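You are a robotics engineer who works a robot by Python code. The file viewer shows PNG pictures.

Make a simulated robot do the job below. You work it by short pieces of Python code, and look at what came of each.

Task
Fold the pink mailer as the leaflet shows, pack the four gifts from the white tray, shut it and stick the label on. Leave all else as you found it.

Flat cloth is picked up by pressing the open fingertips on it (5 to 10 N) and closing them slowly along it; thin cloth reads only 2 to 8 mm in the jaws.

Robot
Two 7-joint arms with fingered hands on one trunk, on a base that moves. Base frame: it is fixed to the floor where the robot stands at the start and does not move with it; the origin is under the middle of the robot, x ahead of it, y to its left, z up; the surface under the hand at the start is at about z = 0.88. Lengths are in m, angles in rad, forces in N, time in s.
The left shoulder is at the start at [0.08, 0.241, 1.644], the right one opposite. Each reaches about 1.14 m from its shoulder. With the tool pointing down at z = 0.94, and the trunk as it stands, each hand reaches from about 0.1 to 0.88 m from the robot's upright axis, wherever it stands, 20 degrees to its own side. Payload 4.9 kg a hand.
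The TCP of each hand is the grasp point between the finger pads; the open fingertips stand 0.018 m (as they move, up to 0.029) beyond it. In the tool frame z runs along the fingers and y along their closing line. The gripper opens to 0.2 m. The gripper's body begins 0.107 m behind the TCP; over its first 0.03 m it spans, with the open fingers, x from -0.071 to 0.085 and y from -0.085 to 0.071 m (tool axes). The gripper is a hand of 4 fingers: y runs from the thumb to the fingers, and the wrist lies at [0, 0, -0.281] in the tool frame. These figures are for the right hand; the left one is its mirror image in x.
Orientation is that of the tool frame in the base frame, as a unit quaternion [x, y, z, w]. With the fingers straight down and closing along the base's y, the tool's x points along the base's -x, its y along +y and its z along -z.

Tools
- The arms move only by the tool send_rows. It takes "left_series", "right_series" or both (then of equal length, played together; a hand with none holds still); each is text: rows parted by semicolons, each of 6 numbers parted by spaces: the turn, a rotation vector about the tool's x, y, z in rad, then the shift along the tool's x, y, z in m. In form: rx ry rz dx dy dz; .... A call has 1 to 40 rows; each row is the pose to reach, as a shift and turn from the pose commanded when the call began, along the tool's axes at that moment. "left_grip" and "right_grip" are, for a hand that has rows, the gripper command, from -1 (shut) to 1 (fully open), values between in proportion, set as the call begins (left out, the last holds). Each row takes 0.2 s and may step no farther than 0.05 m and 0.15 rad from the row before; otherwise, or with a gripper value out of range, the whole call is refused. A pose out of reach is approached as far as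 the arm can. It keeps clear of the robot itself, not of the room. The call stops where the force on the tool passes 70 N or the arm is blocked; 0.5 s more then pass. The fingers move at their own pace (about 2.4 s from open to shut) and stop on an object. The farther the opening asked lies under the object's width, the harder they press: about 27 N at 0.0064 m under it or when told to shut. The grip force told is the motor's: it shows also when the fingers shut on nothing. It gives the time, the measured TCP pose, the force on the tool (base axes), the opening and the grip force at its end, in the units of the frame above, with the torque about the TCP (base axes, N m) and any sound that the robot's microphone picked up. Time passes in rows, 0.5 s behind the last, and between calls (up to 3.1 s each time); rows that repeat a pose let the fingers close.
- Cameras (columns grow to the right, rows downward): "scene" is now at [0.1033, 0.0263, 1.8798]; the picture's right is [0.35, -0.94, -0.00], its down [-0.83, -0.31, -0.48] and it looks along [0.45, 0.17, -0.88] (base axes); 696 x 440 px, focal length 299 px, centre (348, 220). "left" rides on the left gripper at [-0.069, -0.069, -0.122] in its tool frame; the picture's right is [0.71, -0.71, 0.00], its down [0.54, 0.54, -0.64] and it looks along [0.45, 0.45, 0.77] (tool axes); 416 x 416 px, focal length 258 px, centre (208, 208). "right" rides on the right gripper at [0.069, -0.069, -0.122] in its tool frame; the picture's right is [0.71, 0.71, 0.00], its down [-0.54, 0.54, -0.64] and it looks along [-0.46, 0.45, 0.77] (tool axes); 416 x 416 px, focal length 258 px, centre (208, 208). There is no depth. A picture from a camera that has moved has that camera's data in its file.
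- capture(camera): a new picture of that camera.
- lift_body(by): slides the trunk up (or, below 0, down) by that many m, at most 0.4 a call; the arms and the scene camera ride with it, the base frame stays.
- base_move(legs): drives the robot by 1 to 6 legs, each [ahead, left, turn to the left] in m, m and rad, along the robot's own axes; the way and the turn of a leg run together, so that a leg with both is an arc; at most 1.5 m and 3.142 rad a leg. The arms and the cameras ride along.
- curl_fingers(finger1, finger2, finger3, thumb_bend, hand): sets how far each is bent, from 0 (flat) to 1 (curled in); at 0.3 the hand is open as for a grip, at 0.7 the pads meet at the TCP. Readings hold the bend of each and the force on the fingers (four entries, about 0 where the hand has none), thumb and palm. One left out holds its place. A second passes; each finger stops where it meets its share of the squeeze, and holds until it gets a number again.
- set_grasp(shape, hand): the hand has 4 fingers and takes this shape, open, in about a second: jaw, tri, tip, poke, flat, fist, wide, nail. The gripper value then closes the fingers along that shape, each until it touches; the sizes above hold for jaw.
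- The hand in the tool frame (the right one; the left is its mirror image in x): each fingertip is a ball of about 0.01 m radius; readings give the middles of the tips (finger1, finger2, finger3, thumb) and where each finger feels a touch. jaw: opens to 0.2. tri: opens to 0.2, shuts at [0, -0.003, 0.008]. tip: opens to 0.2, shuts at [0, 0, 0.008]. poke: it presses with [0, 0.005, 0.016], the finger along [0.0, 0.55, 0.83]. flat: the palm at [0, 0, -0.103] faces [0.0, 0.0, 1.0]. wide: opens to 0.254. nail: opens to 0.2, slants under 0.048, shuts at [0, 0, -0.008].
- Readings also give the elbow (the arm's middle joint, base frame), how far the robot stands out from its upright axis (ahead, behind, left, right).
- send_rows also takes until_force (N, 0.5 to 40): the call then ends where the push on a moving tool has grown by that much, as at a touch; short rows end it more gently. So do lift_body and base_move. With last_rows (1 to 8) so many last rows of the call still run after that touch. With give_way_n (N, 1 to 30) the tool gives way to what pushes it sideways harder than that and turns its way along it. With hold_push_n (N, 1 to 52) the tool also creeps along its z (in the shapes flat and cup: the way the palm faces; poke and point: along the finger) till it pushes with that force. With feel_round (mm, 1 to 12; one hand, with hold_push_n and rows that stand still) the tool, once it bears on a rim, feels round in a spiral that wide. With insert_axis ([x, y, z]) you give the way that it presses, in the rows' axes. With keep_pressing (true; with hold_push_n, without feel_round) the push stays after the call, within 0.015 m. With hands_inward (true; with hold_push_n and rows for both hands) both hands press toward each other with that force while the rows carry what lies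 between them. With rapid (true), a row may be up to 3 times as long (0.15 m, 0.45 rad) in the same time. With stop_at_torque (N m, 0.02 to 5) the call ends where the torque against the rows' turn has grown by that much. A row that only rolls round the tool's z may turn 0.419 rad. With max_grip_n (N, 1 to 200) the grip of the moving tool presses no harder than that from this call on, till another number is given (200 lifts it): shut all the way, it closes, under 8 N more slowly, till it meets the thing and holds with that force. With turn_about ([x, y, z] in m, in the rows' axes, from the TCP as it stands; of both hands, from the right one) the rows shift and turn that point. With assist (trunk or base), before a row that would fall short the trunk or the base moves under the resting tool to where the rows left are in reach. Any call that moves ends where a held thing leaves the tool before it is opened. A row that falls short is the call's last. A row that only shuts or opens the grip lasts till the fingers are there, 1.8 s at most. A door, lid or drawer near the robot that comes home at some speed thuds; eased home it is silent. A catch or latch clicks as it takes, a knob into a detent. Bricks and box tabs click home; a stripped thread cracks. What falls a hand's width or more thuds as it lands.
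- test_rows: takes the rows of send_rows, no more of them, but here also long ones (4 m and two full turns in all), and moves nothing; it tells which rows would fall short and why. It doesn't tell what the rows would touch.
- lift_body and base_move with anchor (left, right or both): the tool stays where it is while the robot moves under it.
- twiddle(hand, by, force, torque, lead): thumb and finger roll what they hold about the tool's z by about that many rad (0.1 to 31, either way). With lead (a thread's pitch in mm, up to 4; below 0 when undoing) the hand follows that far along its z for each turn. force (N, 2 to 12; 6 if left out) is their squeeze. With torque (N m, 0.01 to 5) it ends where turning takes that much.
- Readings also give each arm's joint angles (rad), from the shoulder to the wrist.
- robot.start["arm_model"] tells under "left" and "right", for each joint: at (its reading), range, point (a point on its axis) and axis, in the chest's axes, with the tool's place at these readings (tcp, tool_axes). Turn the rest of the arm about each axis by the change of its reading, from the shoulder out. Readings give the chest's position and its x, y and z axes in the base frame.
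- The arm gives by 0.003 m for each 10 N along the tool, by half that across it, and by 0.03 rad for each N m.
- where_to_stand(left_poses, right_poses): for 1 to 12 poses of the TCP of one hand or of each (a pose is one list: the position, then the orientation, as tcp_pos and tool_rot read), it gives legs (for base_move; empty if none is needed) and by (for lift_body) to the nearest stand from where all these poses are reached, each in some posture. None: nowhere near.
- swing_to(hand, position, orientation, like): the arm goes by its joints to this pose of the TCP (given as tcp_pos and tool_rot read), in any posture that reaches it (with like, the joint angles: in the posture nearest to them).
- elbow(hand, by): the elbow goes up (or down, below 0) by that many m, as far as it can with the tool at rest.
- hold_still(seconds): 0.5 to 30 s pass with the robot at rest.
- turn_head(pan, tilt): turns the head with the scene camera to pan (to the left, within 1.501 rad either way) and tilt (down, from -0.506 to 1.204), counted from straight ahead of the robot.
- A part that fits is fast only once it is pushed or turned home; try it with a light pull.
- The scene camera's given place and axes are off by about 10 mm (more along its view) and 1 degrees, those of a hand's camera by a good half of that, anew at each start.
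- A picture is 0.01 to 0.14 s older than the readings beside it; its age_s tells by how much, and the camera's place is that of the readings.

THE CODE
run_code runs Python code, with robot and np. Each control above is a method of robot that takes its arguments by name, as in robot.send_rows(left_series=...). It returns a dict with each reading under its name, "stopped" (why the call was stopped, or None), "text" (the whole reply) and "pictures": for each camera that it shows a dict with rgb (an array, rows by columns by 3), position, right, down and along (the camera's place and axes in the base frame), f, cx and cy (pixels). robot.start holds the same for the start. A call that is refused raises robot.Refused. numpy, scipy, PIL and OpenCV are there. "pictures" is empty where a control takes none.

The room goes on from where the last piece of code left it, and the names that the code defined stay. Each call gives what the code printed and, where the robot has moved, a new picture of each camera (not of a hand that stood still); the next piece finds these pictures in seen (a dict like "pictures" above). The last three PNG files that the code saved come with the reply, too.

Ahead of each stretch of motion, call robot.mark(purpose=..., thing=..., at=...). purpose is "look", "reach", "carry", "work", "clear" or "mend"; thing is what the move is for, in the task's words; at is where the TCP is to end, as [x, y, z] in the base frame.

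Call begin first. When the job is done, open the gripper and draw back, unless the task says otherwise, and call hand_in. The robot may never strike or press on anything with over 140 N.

Request:
begin()

```text
The code runs in /workdir/runs/start0.
time: 0.0
left_tcp_pos: [0.4917, 0.3219, 1.0455]
left_tool_rot: [0.0, 1.0, 0.0, -0.001]
left_force: [0.4, 0.2, 0.4]
left_moment: [0.04, 0.01, 0.02]
left_grip_width: 0.1998
left_grip_force: 0.1
left_shape: jaw
left_bend: [0.3, 0.3, 0.3, 0.3]
left_finger forces: [0.0, 0.1, 0.1, 0.0, 0.0, 0.0]
left_fingertips: [[-0.1101, 0.001, 0.008], [0.0006, 0.1109, 0.008], [0.11, -0.0007, 0.0077], [-0.0003, -0.1099, 0.0076]]
left_joint angles: [0.18, -0.042, 0.016, 2.039, 0.002, -1.993, 1.377]
left_elbow: [0.1014, 0.2458, 1.1954]
right_tcp_pos: [0.585, -0.059, 1.0023]
right_tool_rot: [0.0, 1.0, 0.0, -0.001]
right_force: [-0.4, -0.4, 0.1]
right_moment: [0.0, 0.03, -0.01]
right_grip_width: 0.1997
right_grip_force: 0.1
right_shape: jaw
right_bend: [0.3, 0.3, 0.3, 0.3]
right_finger forces: [0.1, 0.1, 0.0, 0.0, 0.1, 0.0]
right_fingertips: [[0.1084, -0.0006, 0.0082], [0.0, 0.1085, 0.0081], [-0.1086, 0.0003, 0.0078], [-0.0002, -0.11, 0.008]]
right_joint angles: [-0.173, 0.19, -0.202, 1.656, 0.038, -1.841, -1.187]
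right_elbow: [0.1998, -0.2106, 1.2137]
trunk travel left (down, up): [-0.662, 0.178]
robot x, y, heading: [-0.0007, 0.0038, -0.0]
stands out: [0.704, 0.3, 0.443, 0.33]
chest position: [0.0051, 0.002, 1.6442]
chest axes: [[1.0, 0.0, -0.003], [0.0, 1.0, -0.0007], [0.003, 0.0007, 1.0]]
head pan, tilt: [0.354, 1.073]
at 0 s; pictures: scene, right, left
```

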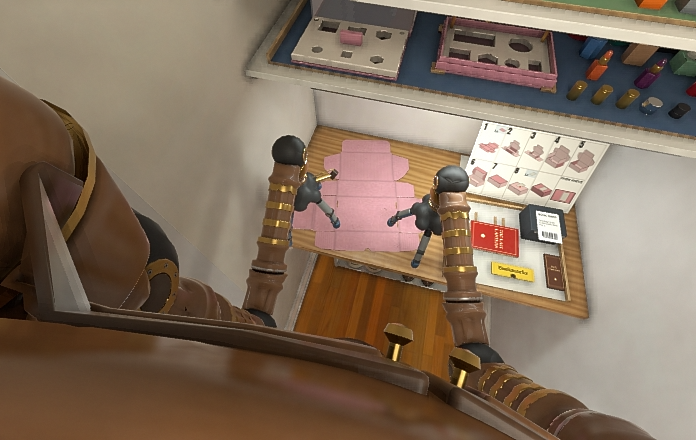

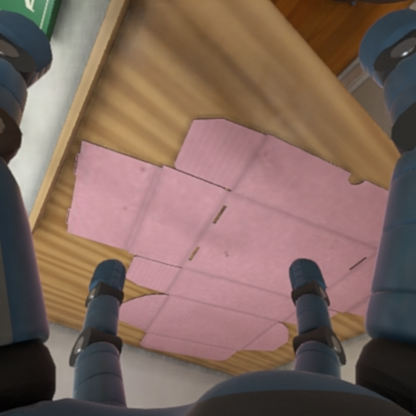

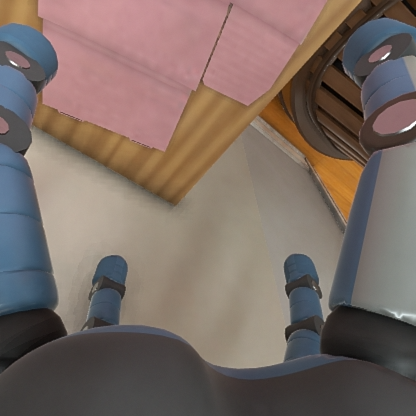

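```python
from PIL import Image
import numpy as np, os
print(os.getcwd())
print(robot.start.keys())
P=robot.start['pictures']
for k,v in P.items():
    print(k,{a:(b if a!='rgb' else b.shape) for a,b in v.items()})
def crop(p,box,s,name):
    im=Image.fromarray(p['rgb']).crop(box)
    im=im.resize((im.width*s,im.height*s),Image.LANCZOS); im.save(name); return name
crop(P['scene'],(450,110,620,220),7,'a.png')
crop(P['scene'],(450,180,600,320),7,'b.png')
crop(P['scene'],(270,120,450,280),6,'c.png')
print(robot.start['arm_model'])
```

```text
/workdir/runs/start0
dict_keys(['stopped', 'text', 'time', 'left_tcp_pos', 'left_tool_rot', 'left_force', 'left_moment', 'left_grip_width', 'left_grip_force', 'left_shape', 'left_bend', 'left_finger forces', 'left_fingertips', 'left_joint angles', 'left_elbow', 'right_tcp_pos', 'right_tool_rot', 'right_force', 'right_moment', 'right_grip_width', 'right_grip_force', 'right_shape', 'right_bend', 'right_finger forces', 'right_fingertips', 'right_joint angles', 'right_elbow', 'trunk travel left (down, up)', 'robot x, y, heading', 'stands out', 'chest position', 'chest axes', 'head pan, tilt', 'pictures', 'arm_model'])
scene {'position': array([0.1033, 0.0263, 1.8798]), 'right': array([ 3.471e-01, -9.378e-01, -4.000e-04]), 'down': array([-0.8253, -0.3053, -0.4751]), 'along': array([ 0.4454,  0.1653, -0.8799]), 'f': 298.9, 'cx': 348.0, 'cy': 220.0, 'age_s': 0.025, 'rgb': (440, 696, 3)}
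right {'position': array([ 0.5154, -0.1273,  1.1224]), 'right': array([-0.7067,  0.7075,  0.0018]), 'down': array([0.5436, 0.5413, 0.6415]), 'along': array([ 0.4528,  0.4543, -0.7671]), 'f': 258.1, 'cx': 208.0, 'cy': 208.0, 'age_s': 0.034, 'rgb': (416, 416, 3)}
left {'position': array([0.5599, 0.2536, 1.1681]), 'right': array([-0.7079, -0.7064,  0.0026]), 'down': array([-0.54  ,  0.5436,  0.6424]), 'along': array([-0.4552,  0.4534, -0.7664]), 'f': 258.1, 'cx': 208.0, 'cy': 208.0, 'age_s': 0.026, 'rgb': (416, 416, 3)}
{'left': {'at': [0.1789, -0.04189, 0.01606, 2.03767, 0.00105, -1.99386, 1.37619], 'range': [[-1.8675, 1.8675], [-1.15192, 2.16421], [-2.56563, 2.56563], [0.03491, 2.56563], [-2.86234, 2.86234], [-2.00713, 2.00713], [-3.00197, 3.00197]], 'point': [[0.0748, 0.2398, 0.1108], [0.0751, 0.2399, 0.0005], [0.07, 0.239, -0.1335], [0.0986, 0.2448, -0.4479], [0.2334, 0.2714, -0.4308], [0.4839, 0.3208, -0.3142], [0.4843, 0.3209, -0.3842]], 'axis': [[-0.003, -0.0007, 1.0], [0.178, -0.984, -0.0001], [0.0382, 0.0068, 0.9992], [0.1937, -0.9811, -0.0007], [-0.8926, -0.1759, -0.4152], [0.1933, -0.9811, 0.0003], [-0.005, -0.0007, 1.0]], 'slides': [False, False, False, False, False, False, False], 'tcp': [0.4853, 0.321, -0.5949], 'tool_axes': [[-1.0, 0.0001, -0.005], [0.0001, 1.0, 0.0007], [0.005, 0.0007, -1.0]]}, 'right': {'at': [-0.17366, 0.19024, -0.20316, 1.65702, 0.03892, -1.84132, -1.187], 'range': [[-1.8675, 1.8675], [-1.15192, 2.16421], [-2.56563, 2.56563], [0.03491, 2.56563], [-2.86234, 2.86234], [-2.00713, 2.00713], [-3.00197, 3.00197]], 'point': [[0.0748, -0.2421, 0.1105], [0.0751, -0.242, 0.0002], [0.1005, -0.2375, -0.1314], [0.1975, -0.212, -0.4309], [0.3264, -0.1617, -0.4347], [0.5768, -0.0605, -0.3584], [0.5771, -0.0604, -0.4284]], 'axis': [[0.003, 0.0007, -1.0],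 [0.1728, -0.985, -0.0001], [0.1892, 0.0333, -0.9814], [0.3643, -0.9305, 0.0387], [0.8922, 0.3606, 0.2721], [0.3744, -0.9273, 0.0013], [0.0051, 0.0007, -1.0]], 'slides': [False, False, False, False, False, False, False], 'tcp': [0.5782, -0.0603, -0.6391], 'tool_axes': [[-1.0, 0.0, -0.0051], [0.0, 1.0, 0.0007], [0.0051, 0.0007, -1.0]]}}
at 0 s; pictures: a.png, b.png, c.png
```

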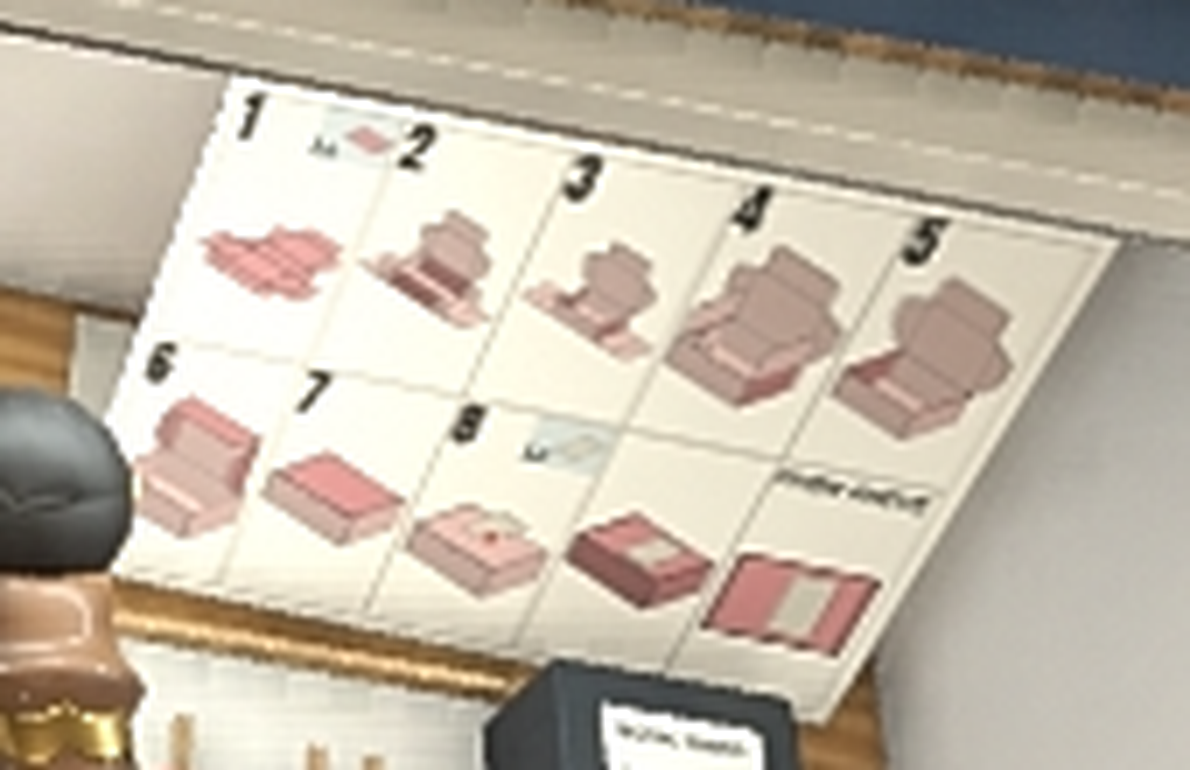

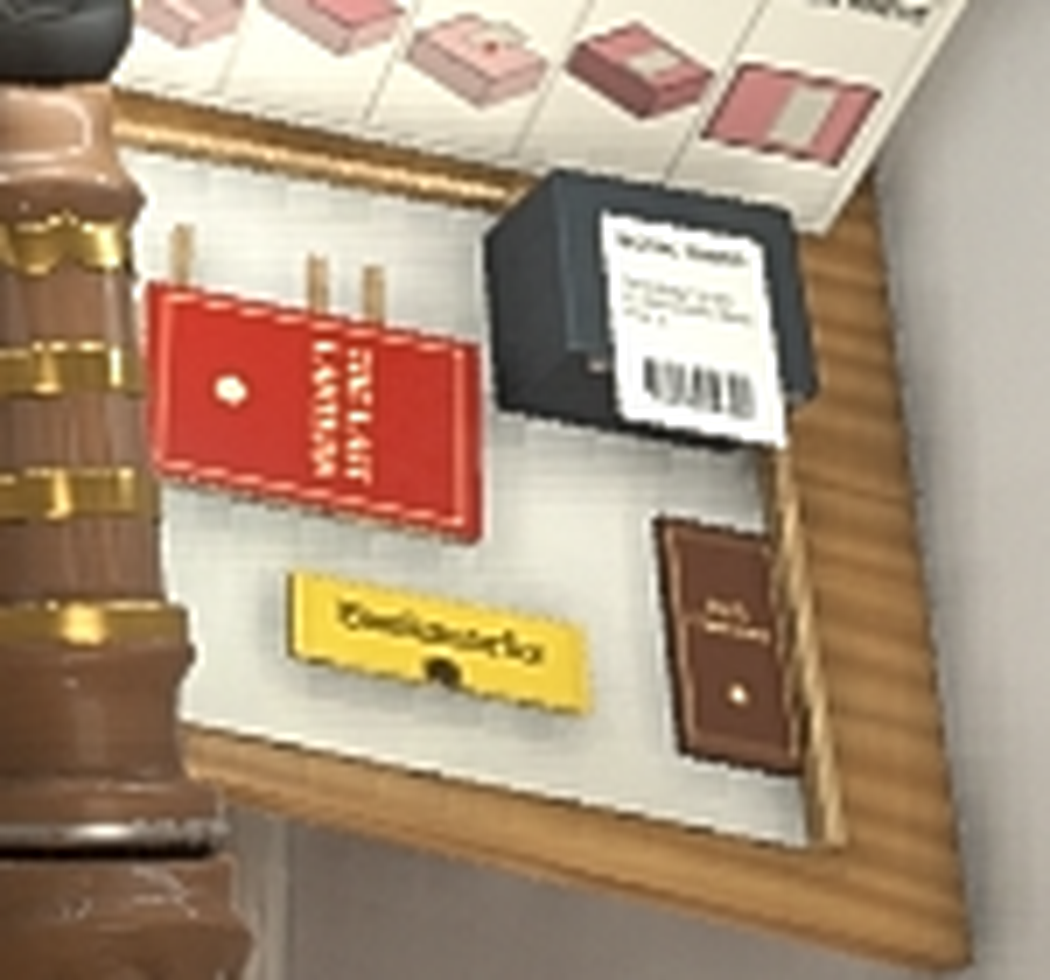

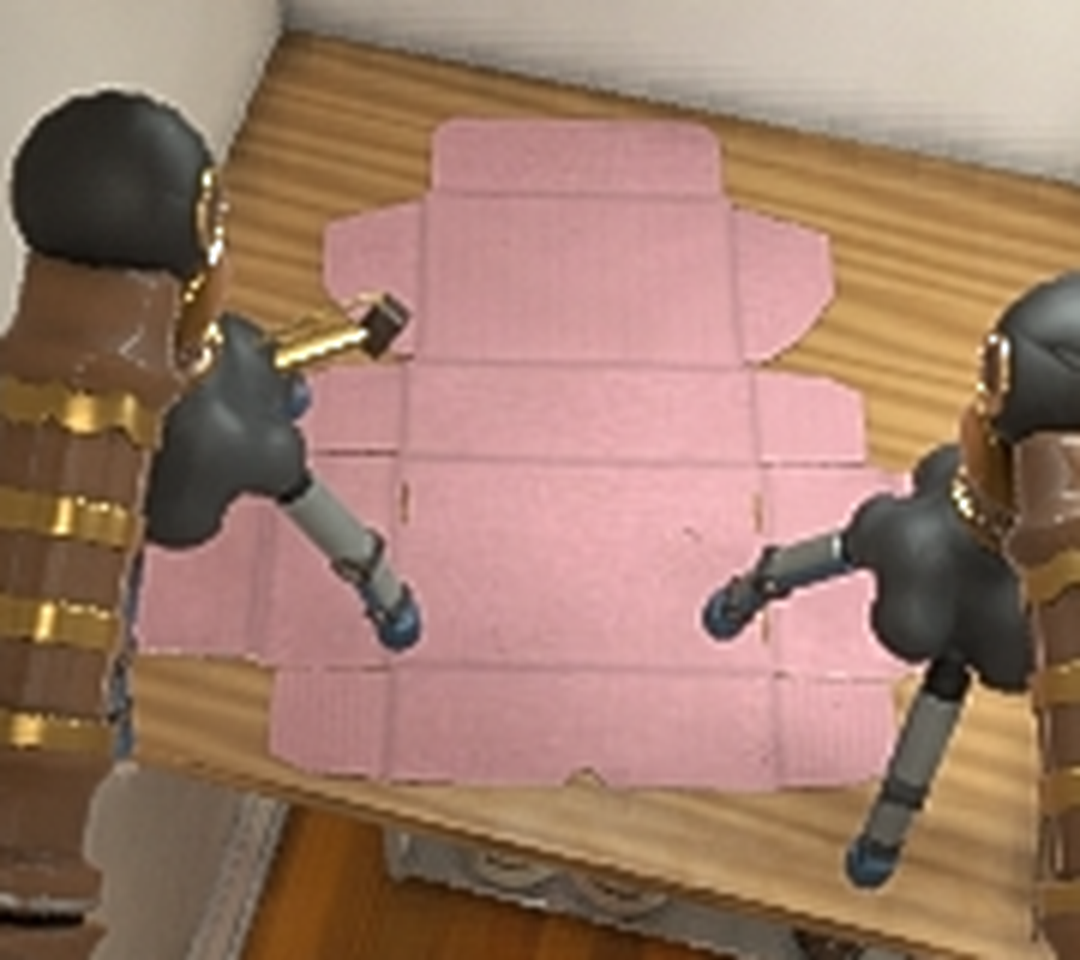

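```python
import cv2
from scipy.spatial.transform import Rotation as Rot
def proj(p,X):
    X=np.asarray(X,float); d=X-p['position']
    z=d@p['along']; return np.stack([p['cx']+p['f']*(d@p['right'])/z, p['cy']+p['f']*(d@p['down'])/z],-1)
def ray(p,u,v):
    d=p['along']+p['right']*(u-p['cx'])/p['f']+p['down']*(v-p['cy'])/p['f']; return d/np.linalg.norm(d)
def back(p,u,v,z=0.88):
    d=ray(p,u,v); return p['position']+d*(z-p['position'][2])/d[2]
def rect(p,x0,x1,y0,y1,z=0.88,res=0.001,name=None,grid=0.05):
    xs=np.arange(x1,x0,-res); ys=np.arange(y1,y0,-res)
    X=np.stack(np.broadcast_arrays(xs[:,None],ys[None,:],z),-1)
    uv=proj(p,X).astype(np.float32)
    im=cv2.remap(p['rgb'],uv[...,0]-0.5,uv[...,1]-0.5,cv2.INTER_CUBIC)
    im[((X-p['position'])@p['along'])<0]=0
    im=np.ascontiguousarray(im)
    if grid:
        for gx in np.arange(np.ceil(x0/grid)*grid,x1,grid):
            r=int(round((x1-gx)/res)); cv2.line(im,(0,r),(12,r),(0,255,255),1); cv2.putText(im,'%.2f'%gx,(14,r+4),0,0.4,(0,255,255),1)
            for gy in np.arange(np.ceil(y0/grid)*grid,y1,grid):
                c=int(round((y1-gy)/res)); cv2.circle(im,(c,r),1,(0,0,255),-1)
        for gy in np.arange(np.ceil(y0/grid)*grid,y1,grid):
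            c=int(round((y1-gy)/res)); cv2.putText(im,'%.2f'%gy,(c-15,12),0,0.4,(0,255,255),1)
    if name: Image.fromarray(im).save(name)
    return im
rect(P['scene'],0.3,1.05,-0.6,0.6,name='a.png')
rect(P['right'],0.35,1.0,-0.2,0.5,res=0.0007,name='b.png')
rect(P['left'],0.35,1.0,-0.2,0.6,res=0.0007,name='c.png');
```

```text
at 0 s; pictures: a.png, b.png, c.png
```

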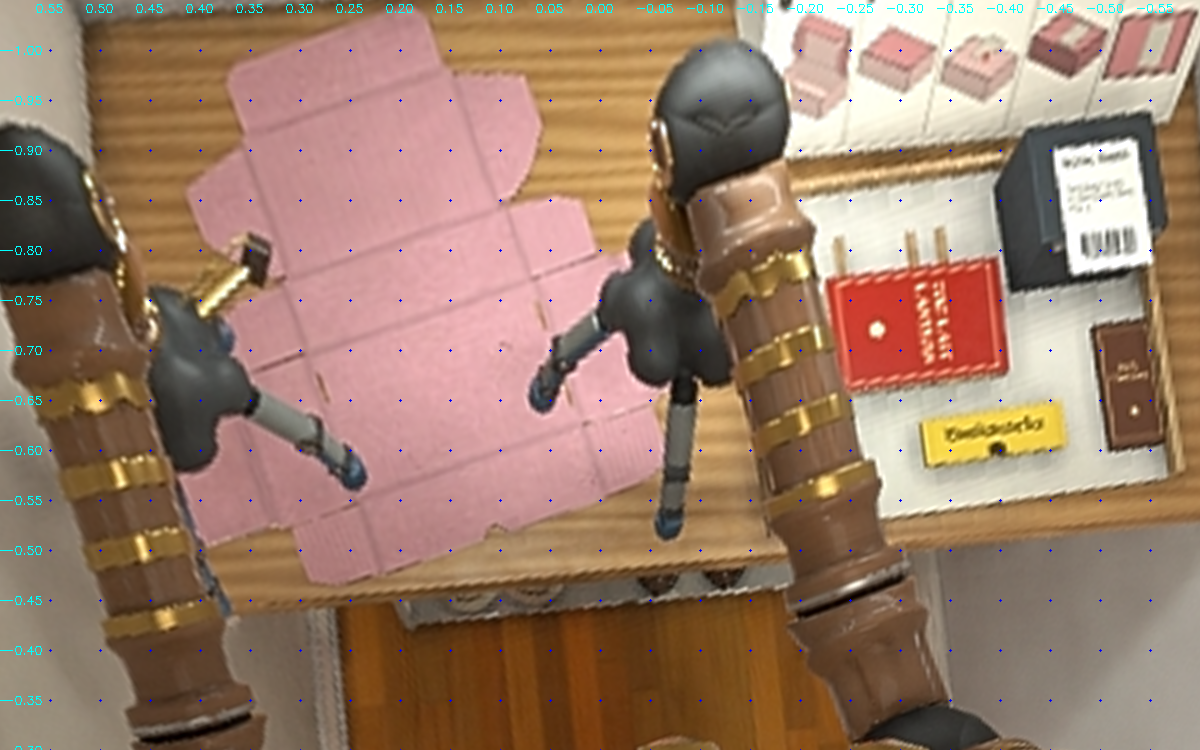

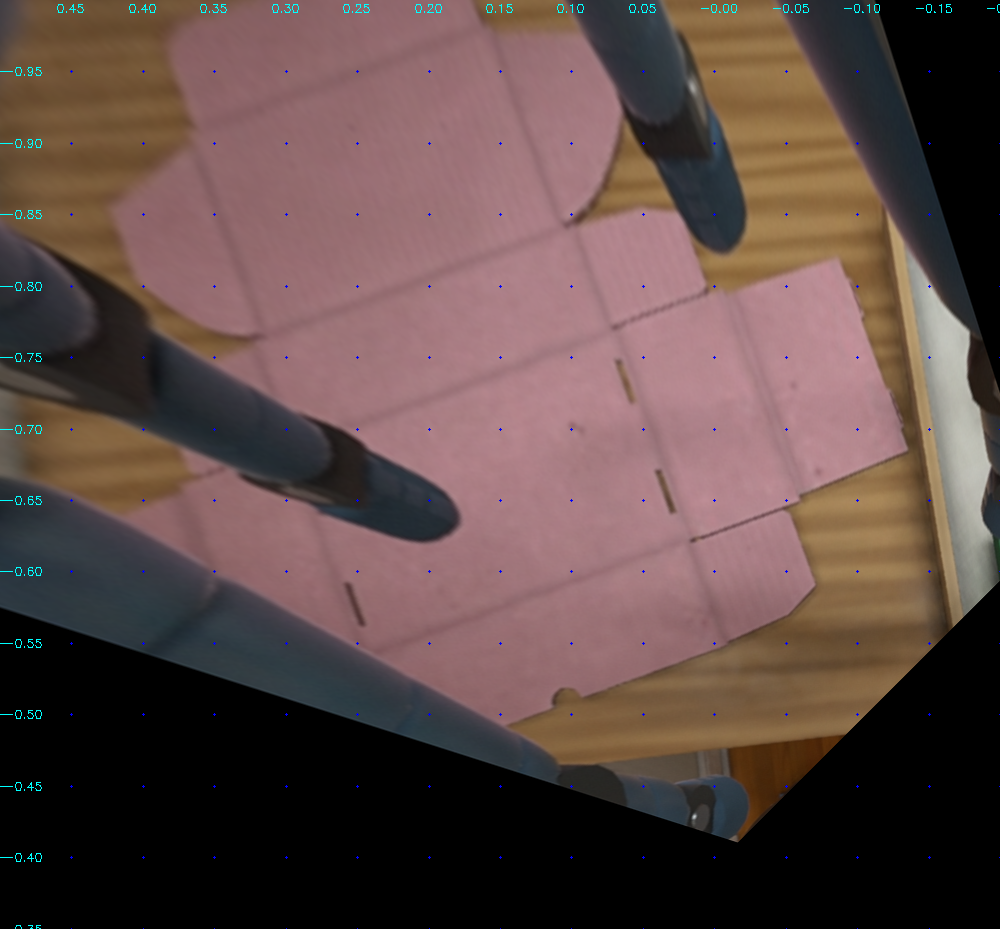

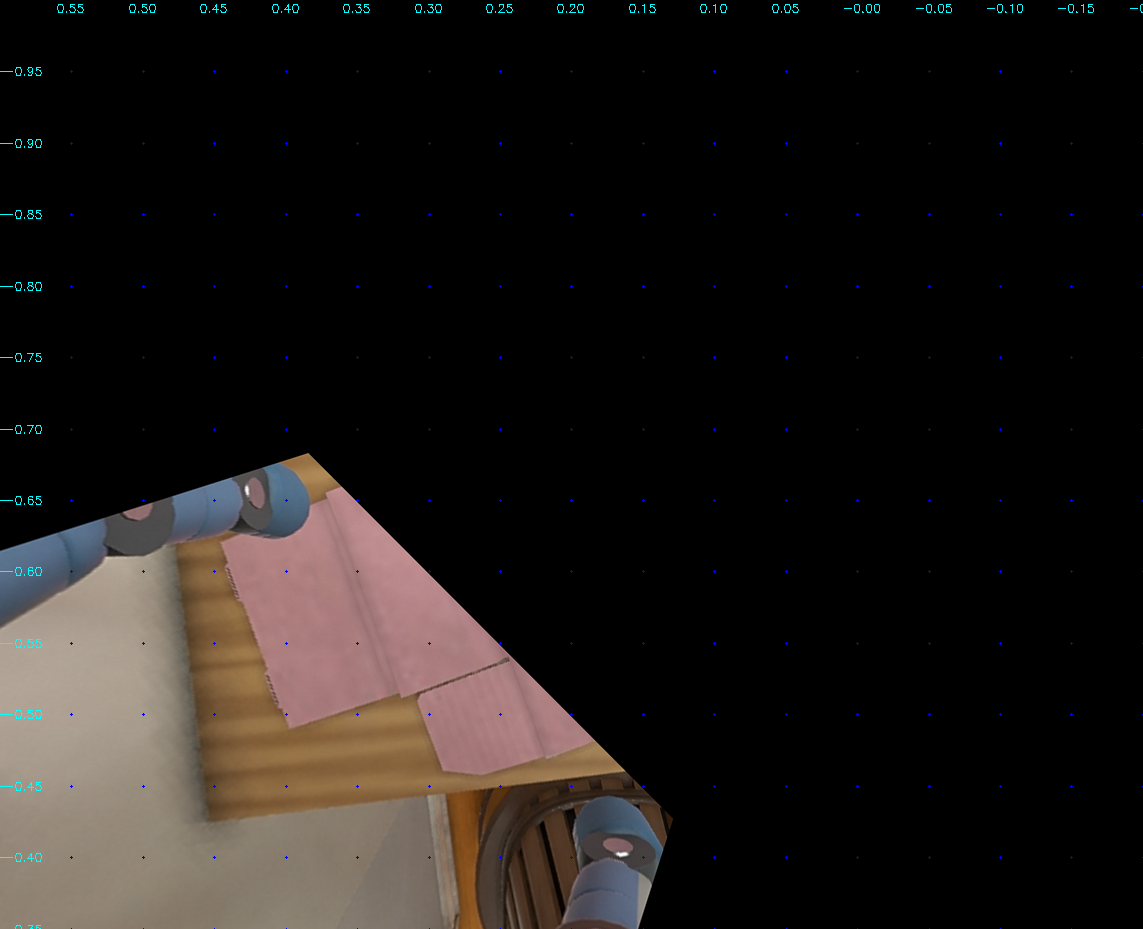

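```python
crop(P['scene'],(200,0,696,360),3,'a.png')
crop(P['right'],(0,0,416,416),3,'b.png')
crop(P['left'],(0,0,416,416),3,'c.png')
```

```text
at 0 s; pictures: a.png, b.png, c.png
```

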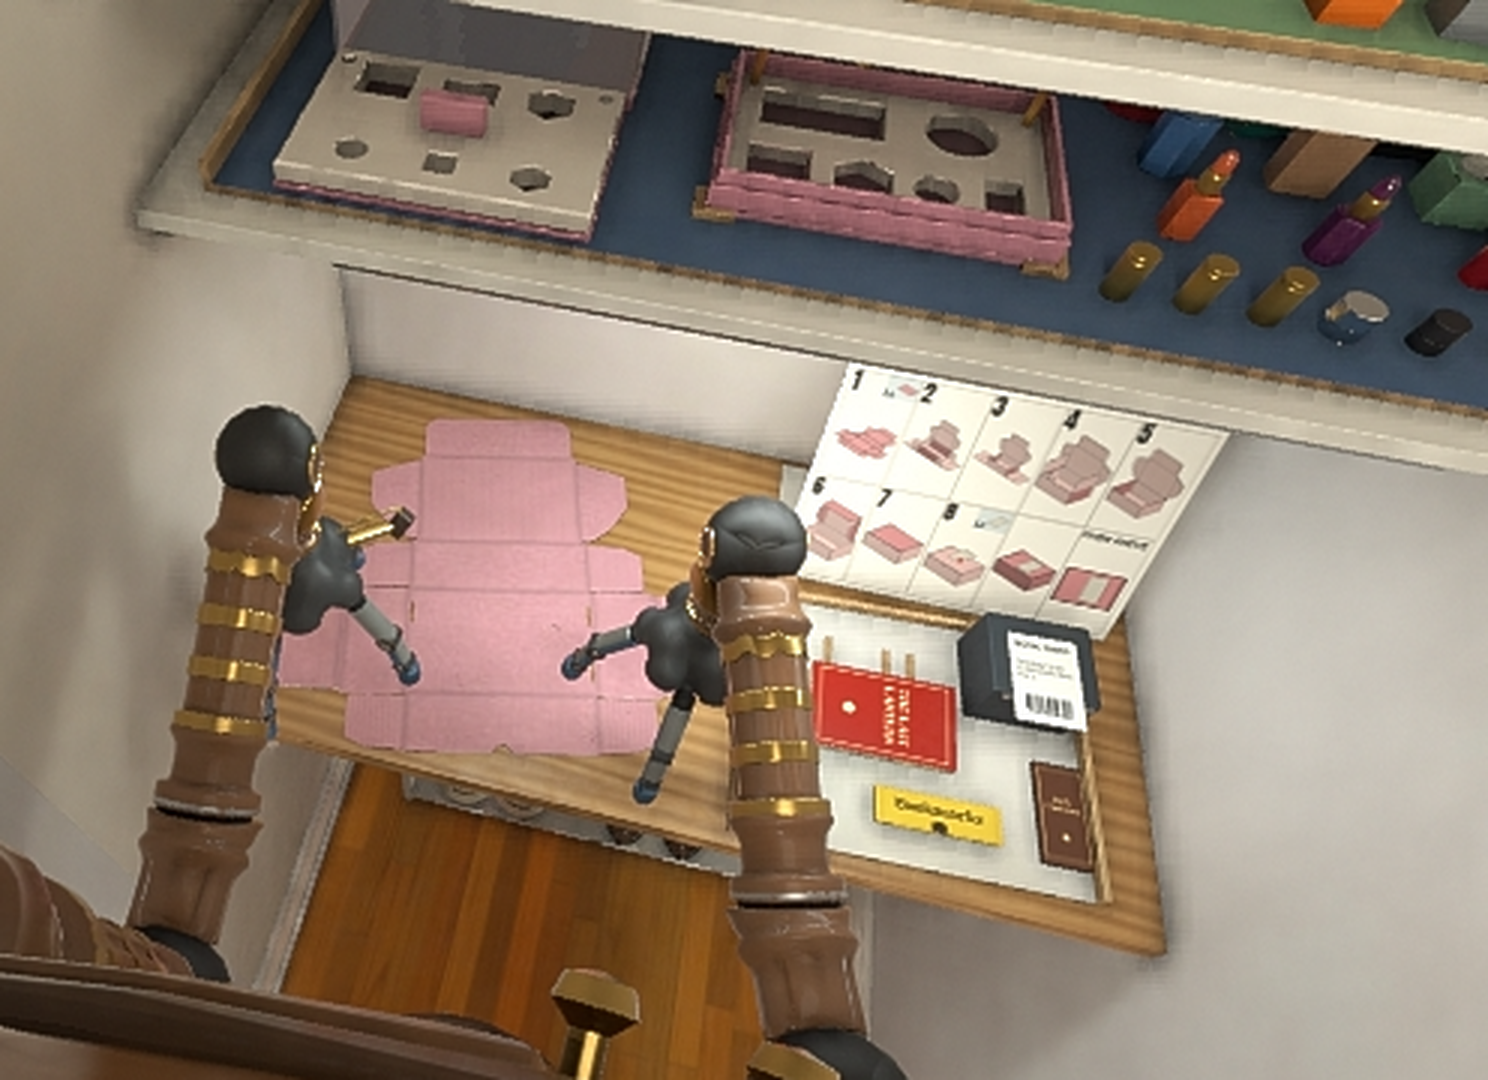

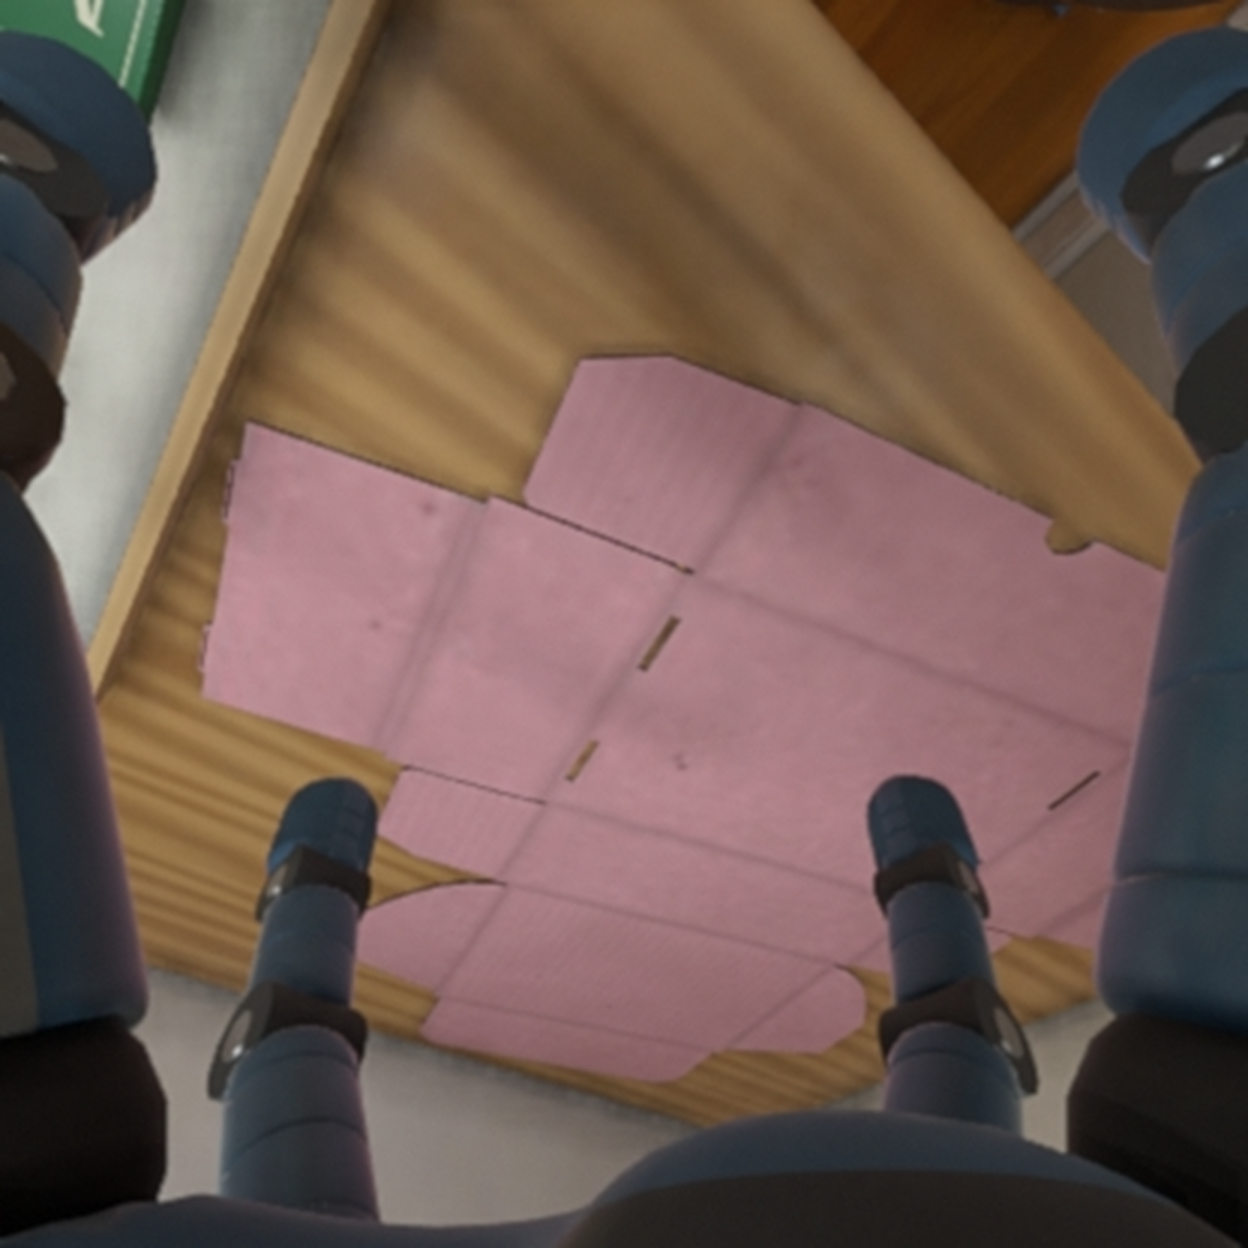

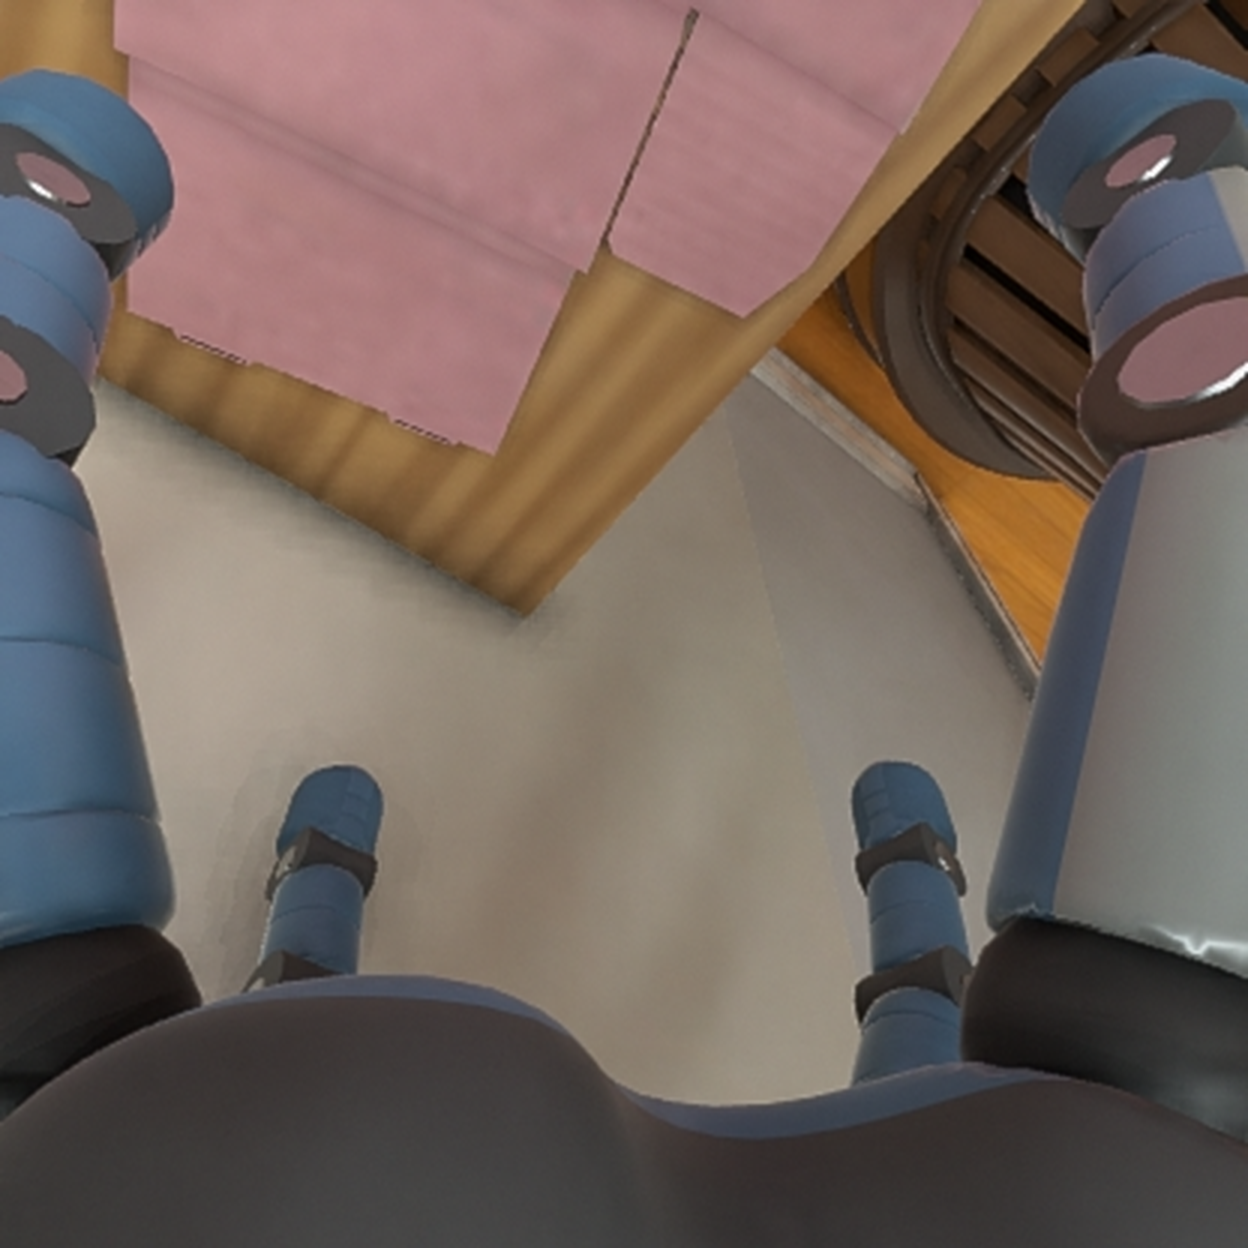

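```python
S=P['scene'];R_=P['right'];L_=P['left']
for n,(u,v) in dict(tl_back=(200+353/3,375/3),tr_front=(200+1165/3,955/3),tr_back=(200+1125/3,605/3),back2=(200+780/3,463/3),front1=(200+280/3,745/3),front2=(200+728/3,855/3)).items():
    print(n,back(S,u,v).round(3))
print('L corner',back(L_,527/3,617/3).round(3),back(L_,105/3,378/3).round(3),back(L_,1080/3,0).round(3))
a=back(L_,527/3,617/3); b=back(S,200+353/3,375/3)
n=np.cross(b-a,[0,0,1]); n/=np.linalg.norm(n)
def onplane(p,u,v,a,n):
    d=ray(p,u,v); return p['position']+d*((a-p['position'])@n)/(d@n)
for nm,uv in dict(shelf_top=(200+137/3,212/3),shelf_bot=(200+140/3,230/3)).items(): print(nm,onplane(S,*uv,a,n).round(3))
crop(R_,(50,100,250,300),6,'a.png')
crop(L_,(30,0,320,210),5,'b.png')
```

```text
tl_back [1.026 0.517 0.88 ]
tr_front [ 0.54  -0.638  0.88 ]
tr_back [ 0.996 -0.594  0.88 ]
back2 [ 1.079 -0.127  0.88 ]
front1 [0.432 0.359 0.88 ]
front2 [ 0.485 -0.175  0.88 ]
L corner [0.425 0.454 0.88 ] [0.616 0.477 0.88 ] [0.462 0.164 0.88 ]
shelf_top [0.622 0.474 1.429]
shelf_bot [0.618 0.474 1.416]
at 0 s; pictures: a.png, b.png
```

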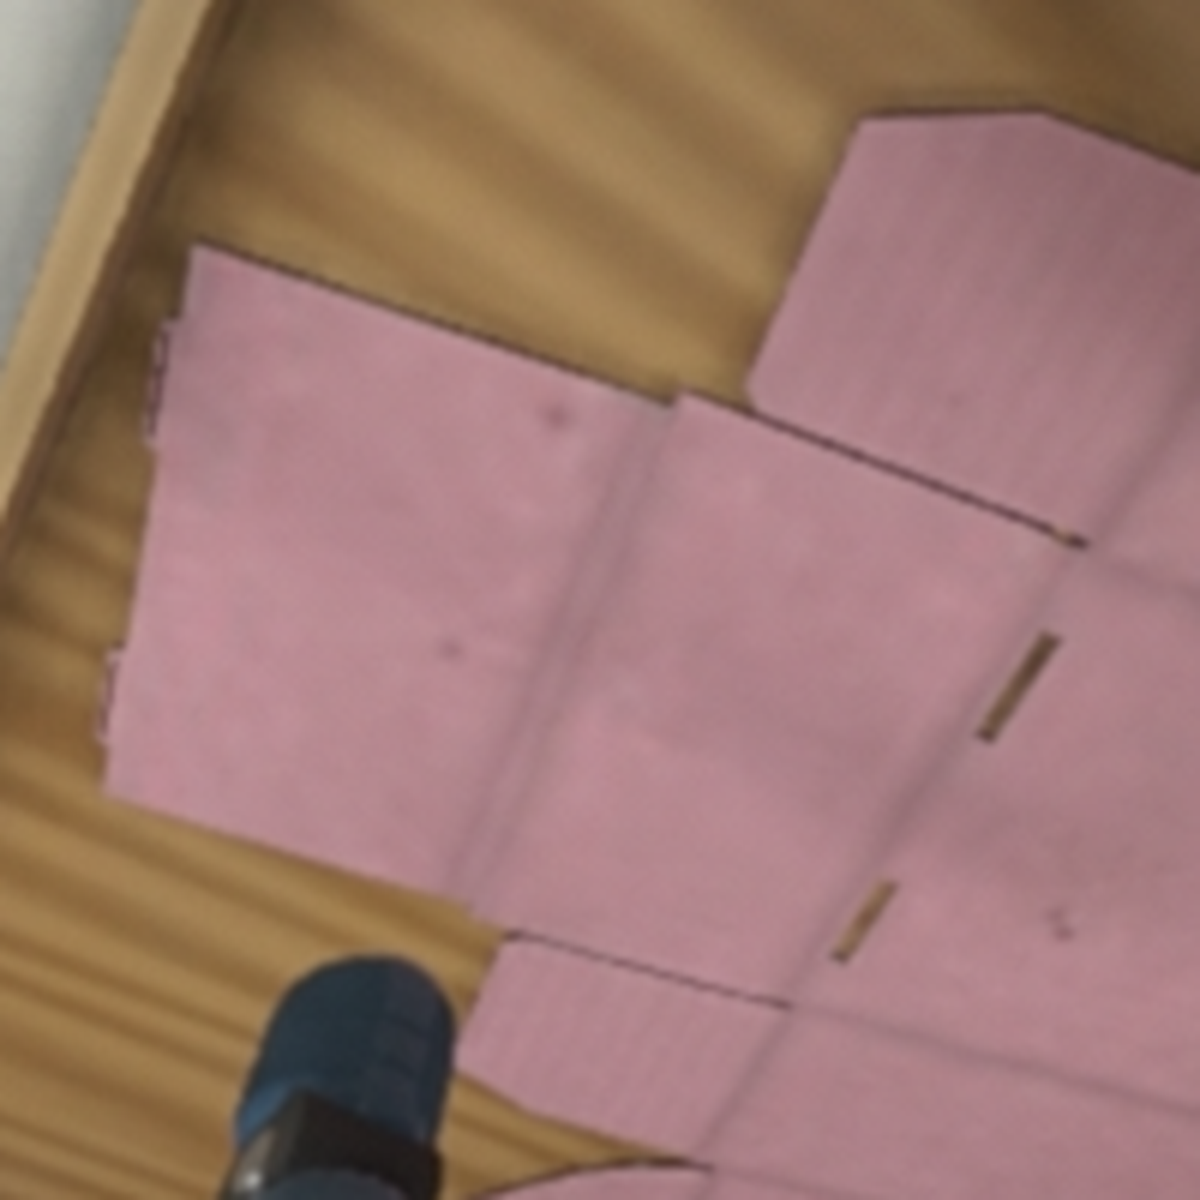

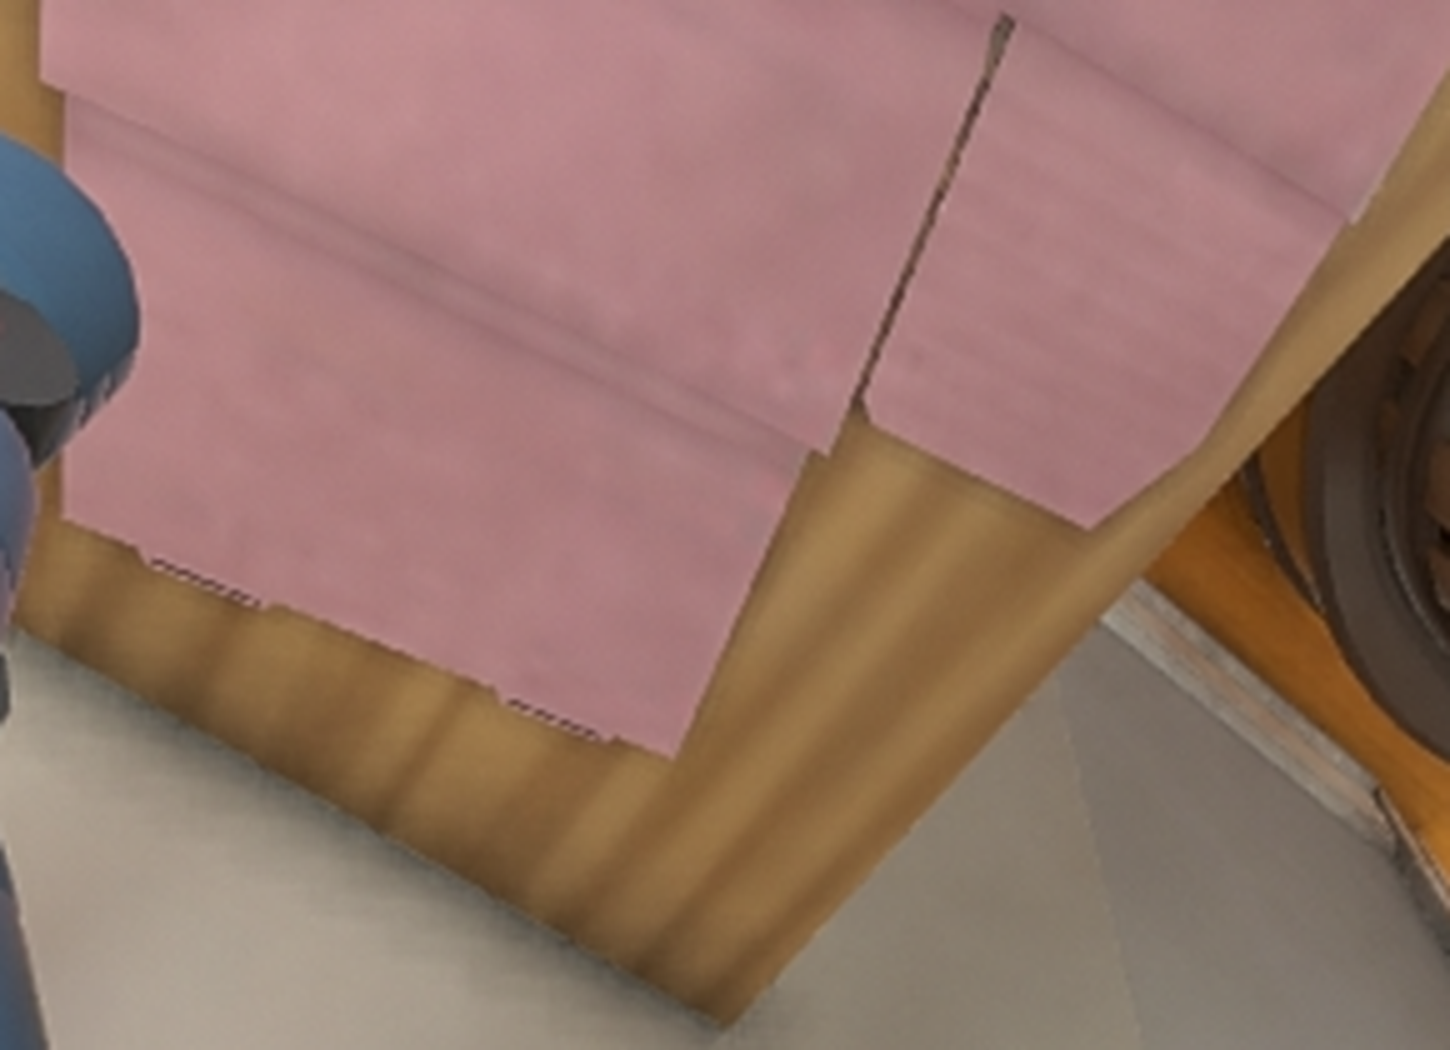

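```python
def Rz(t): return np.array([[np.cos(t),-np.sin(t),0],[np.sin(t),np.cos(t),0],[0,0,1]])
def rectb(p,c,th,x0,x1,y0,y1,z=0.0,res=0.0005,name=None,grid=0.02):
    xs=np.arange(x1,x0,-res); ys=np.arange(y1,y0,-res)
    Xb=np.stack(np.broadcast_arrays(xs[:,None],ys[None,:],z),-1)
    X=Xb@Rz(th).T+np.array(c)
    uv=proj(p,X).astype(np.float32)
    im=cv2.remap(p['rgb'],uv[...,0]-0.5,uv[...,1]-0.5,cv2.INTER_CUBIC)
    im[((X-p['position'])@p['along'])<0]=0
    im=np.ascontiguousarray(im)
    if grid:
        for gx in np.arange(np.ceil(x0/grid)*grid,x1,grid):
            r=int(round((x1-gx)/res)); cv2.putText(im,'%d'%round(gx*1000),(2,r+4),0,0.4,(0,255,255),1)
            for gy in np.arange(np.ceil(y0/grid)*grid,y1,grid):
                cc=int(round((y1-gy)/res)); cv2.circle(im,(cc,r),1,(0,0,255),-1)
        for gy in np.arange(np.ceil(y0/grid)*grid,y1,grid):
            cc=int(round((y1-gy)/res)); cv2.putText(im,'%d'%round(gy*1000),(cc-15,12),0,0.35,(0,255,255),1)
    if name: Image.fromarray(im).save(name)
    return im
c0=[0.655,0.157,0.882]; th0=np.radians(19.5)
rectb(R_,c0,th0,-0.2,0.42,-0.32,0.32,name='a.png')
rectb(S,c0,th0,-0.2,0.42,-0.32,0.32,name='b.png')
rectb(L_,c0,th0,-0.2,0.12,0.05,0.35,res=0.0003,name='c.png');
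```

```text
at 0 s; pictures: a.png, b.png, c.png
```

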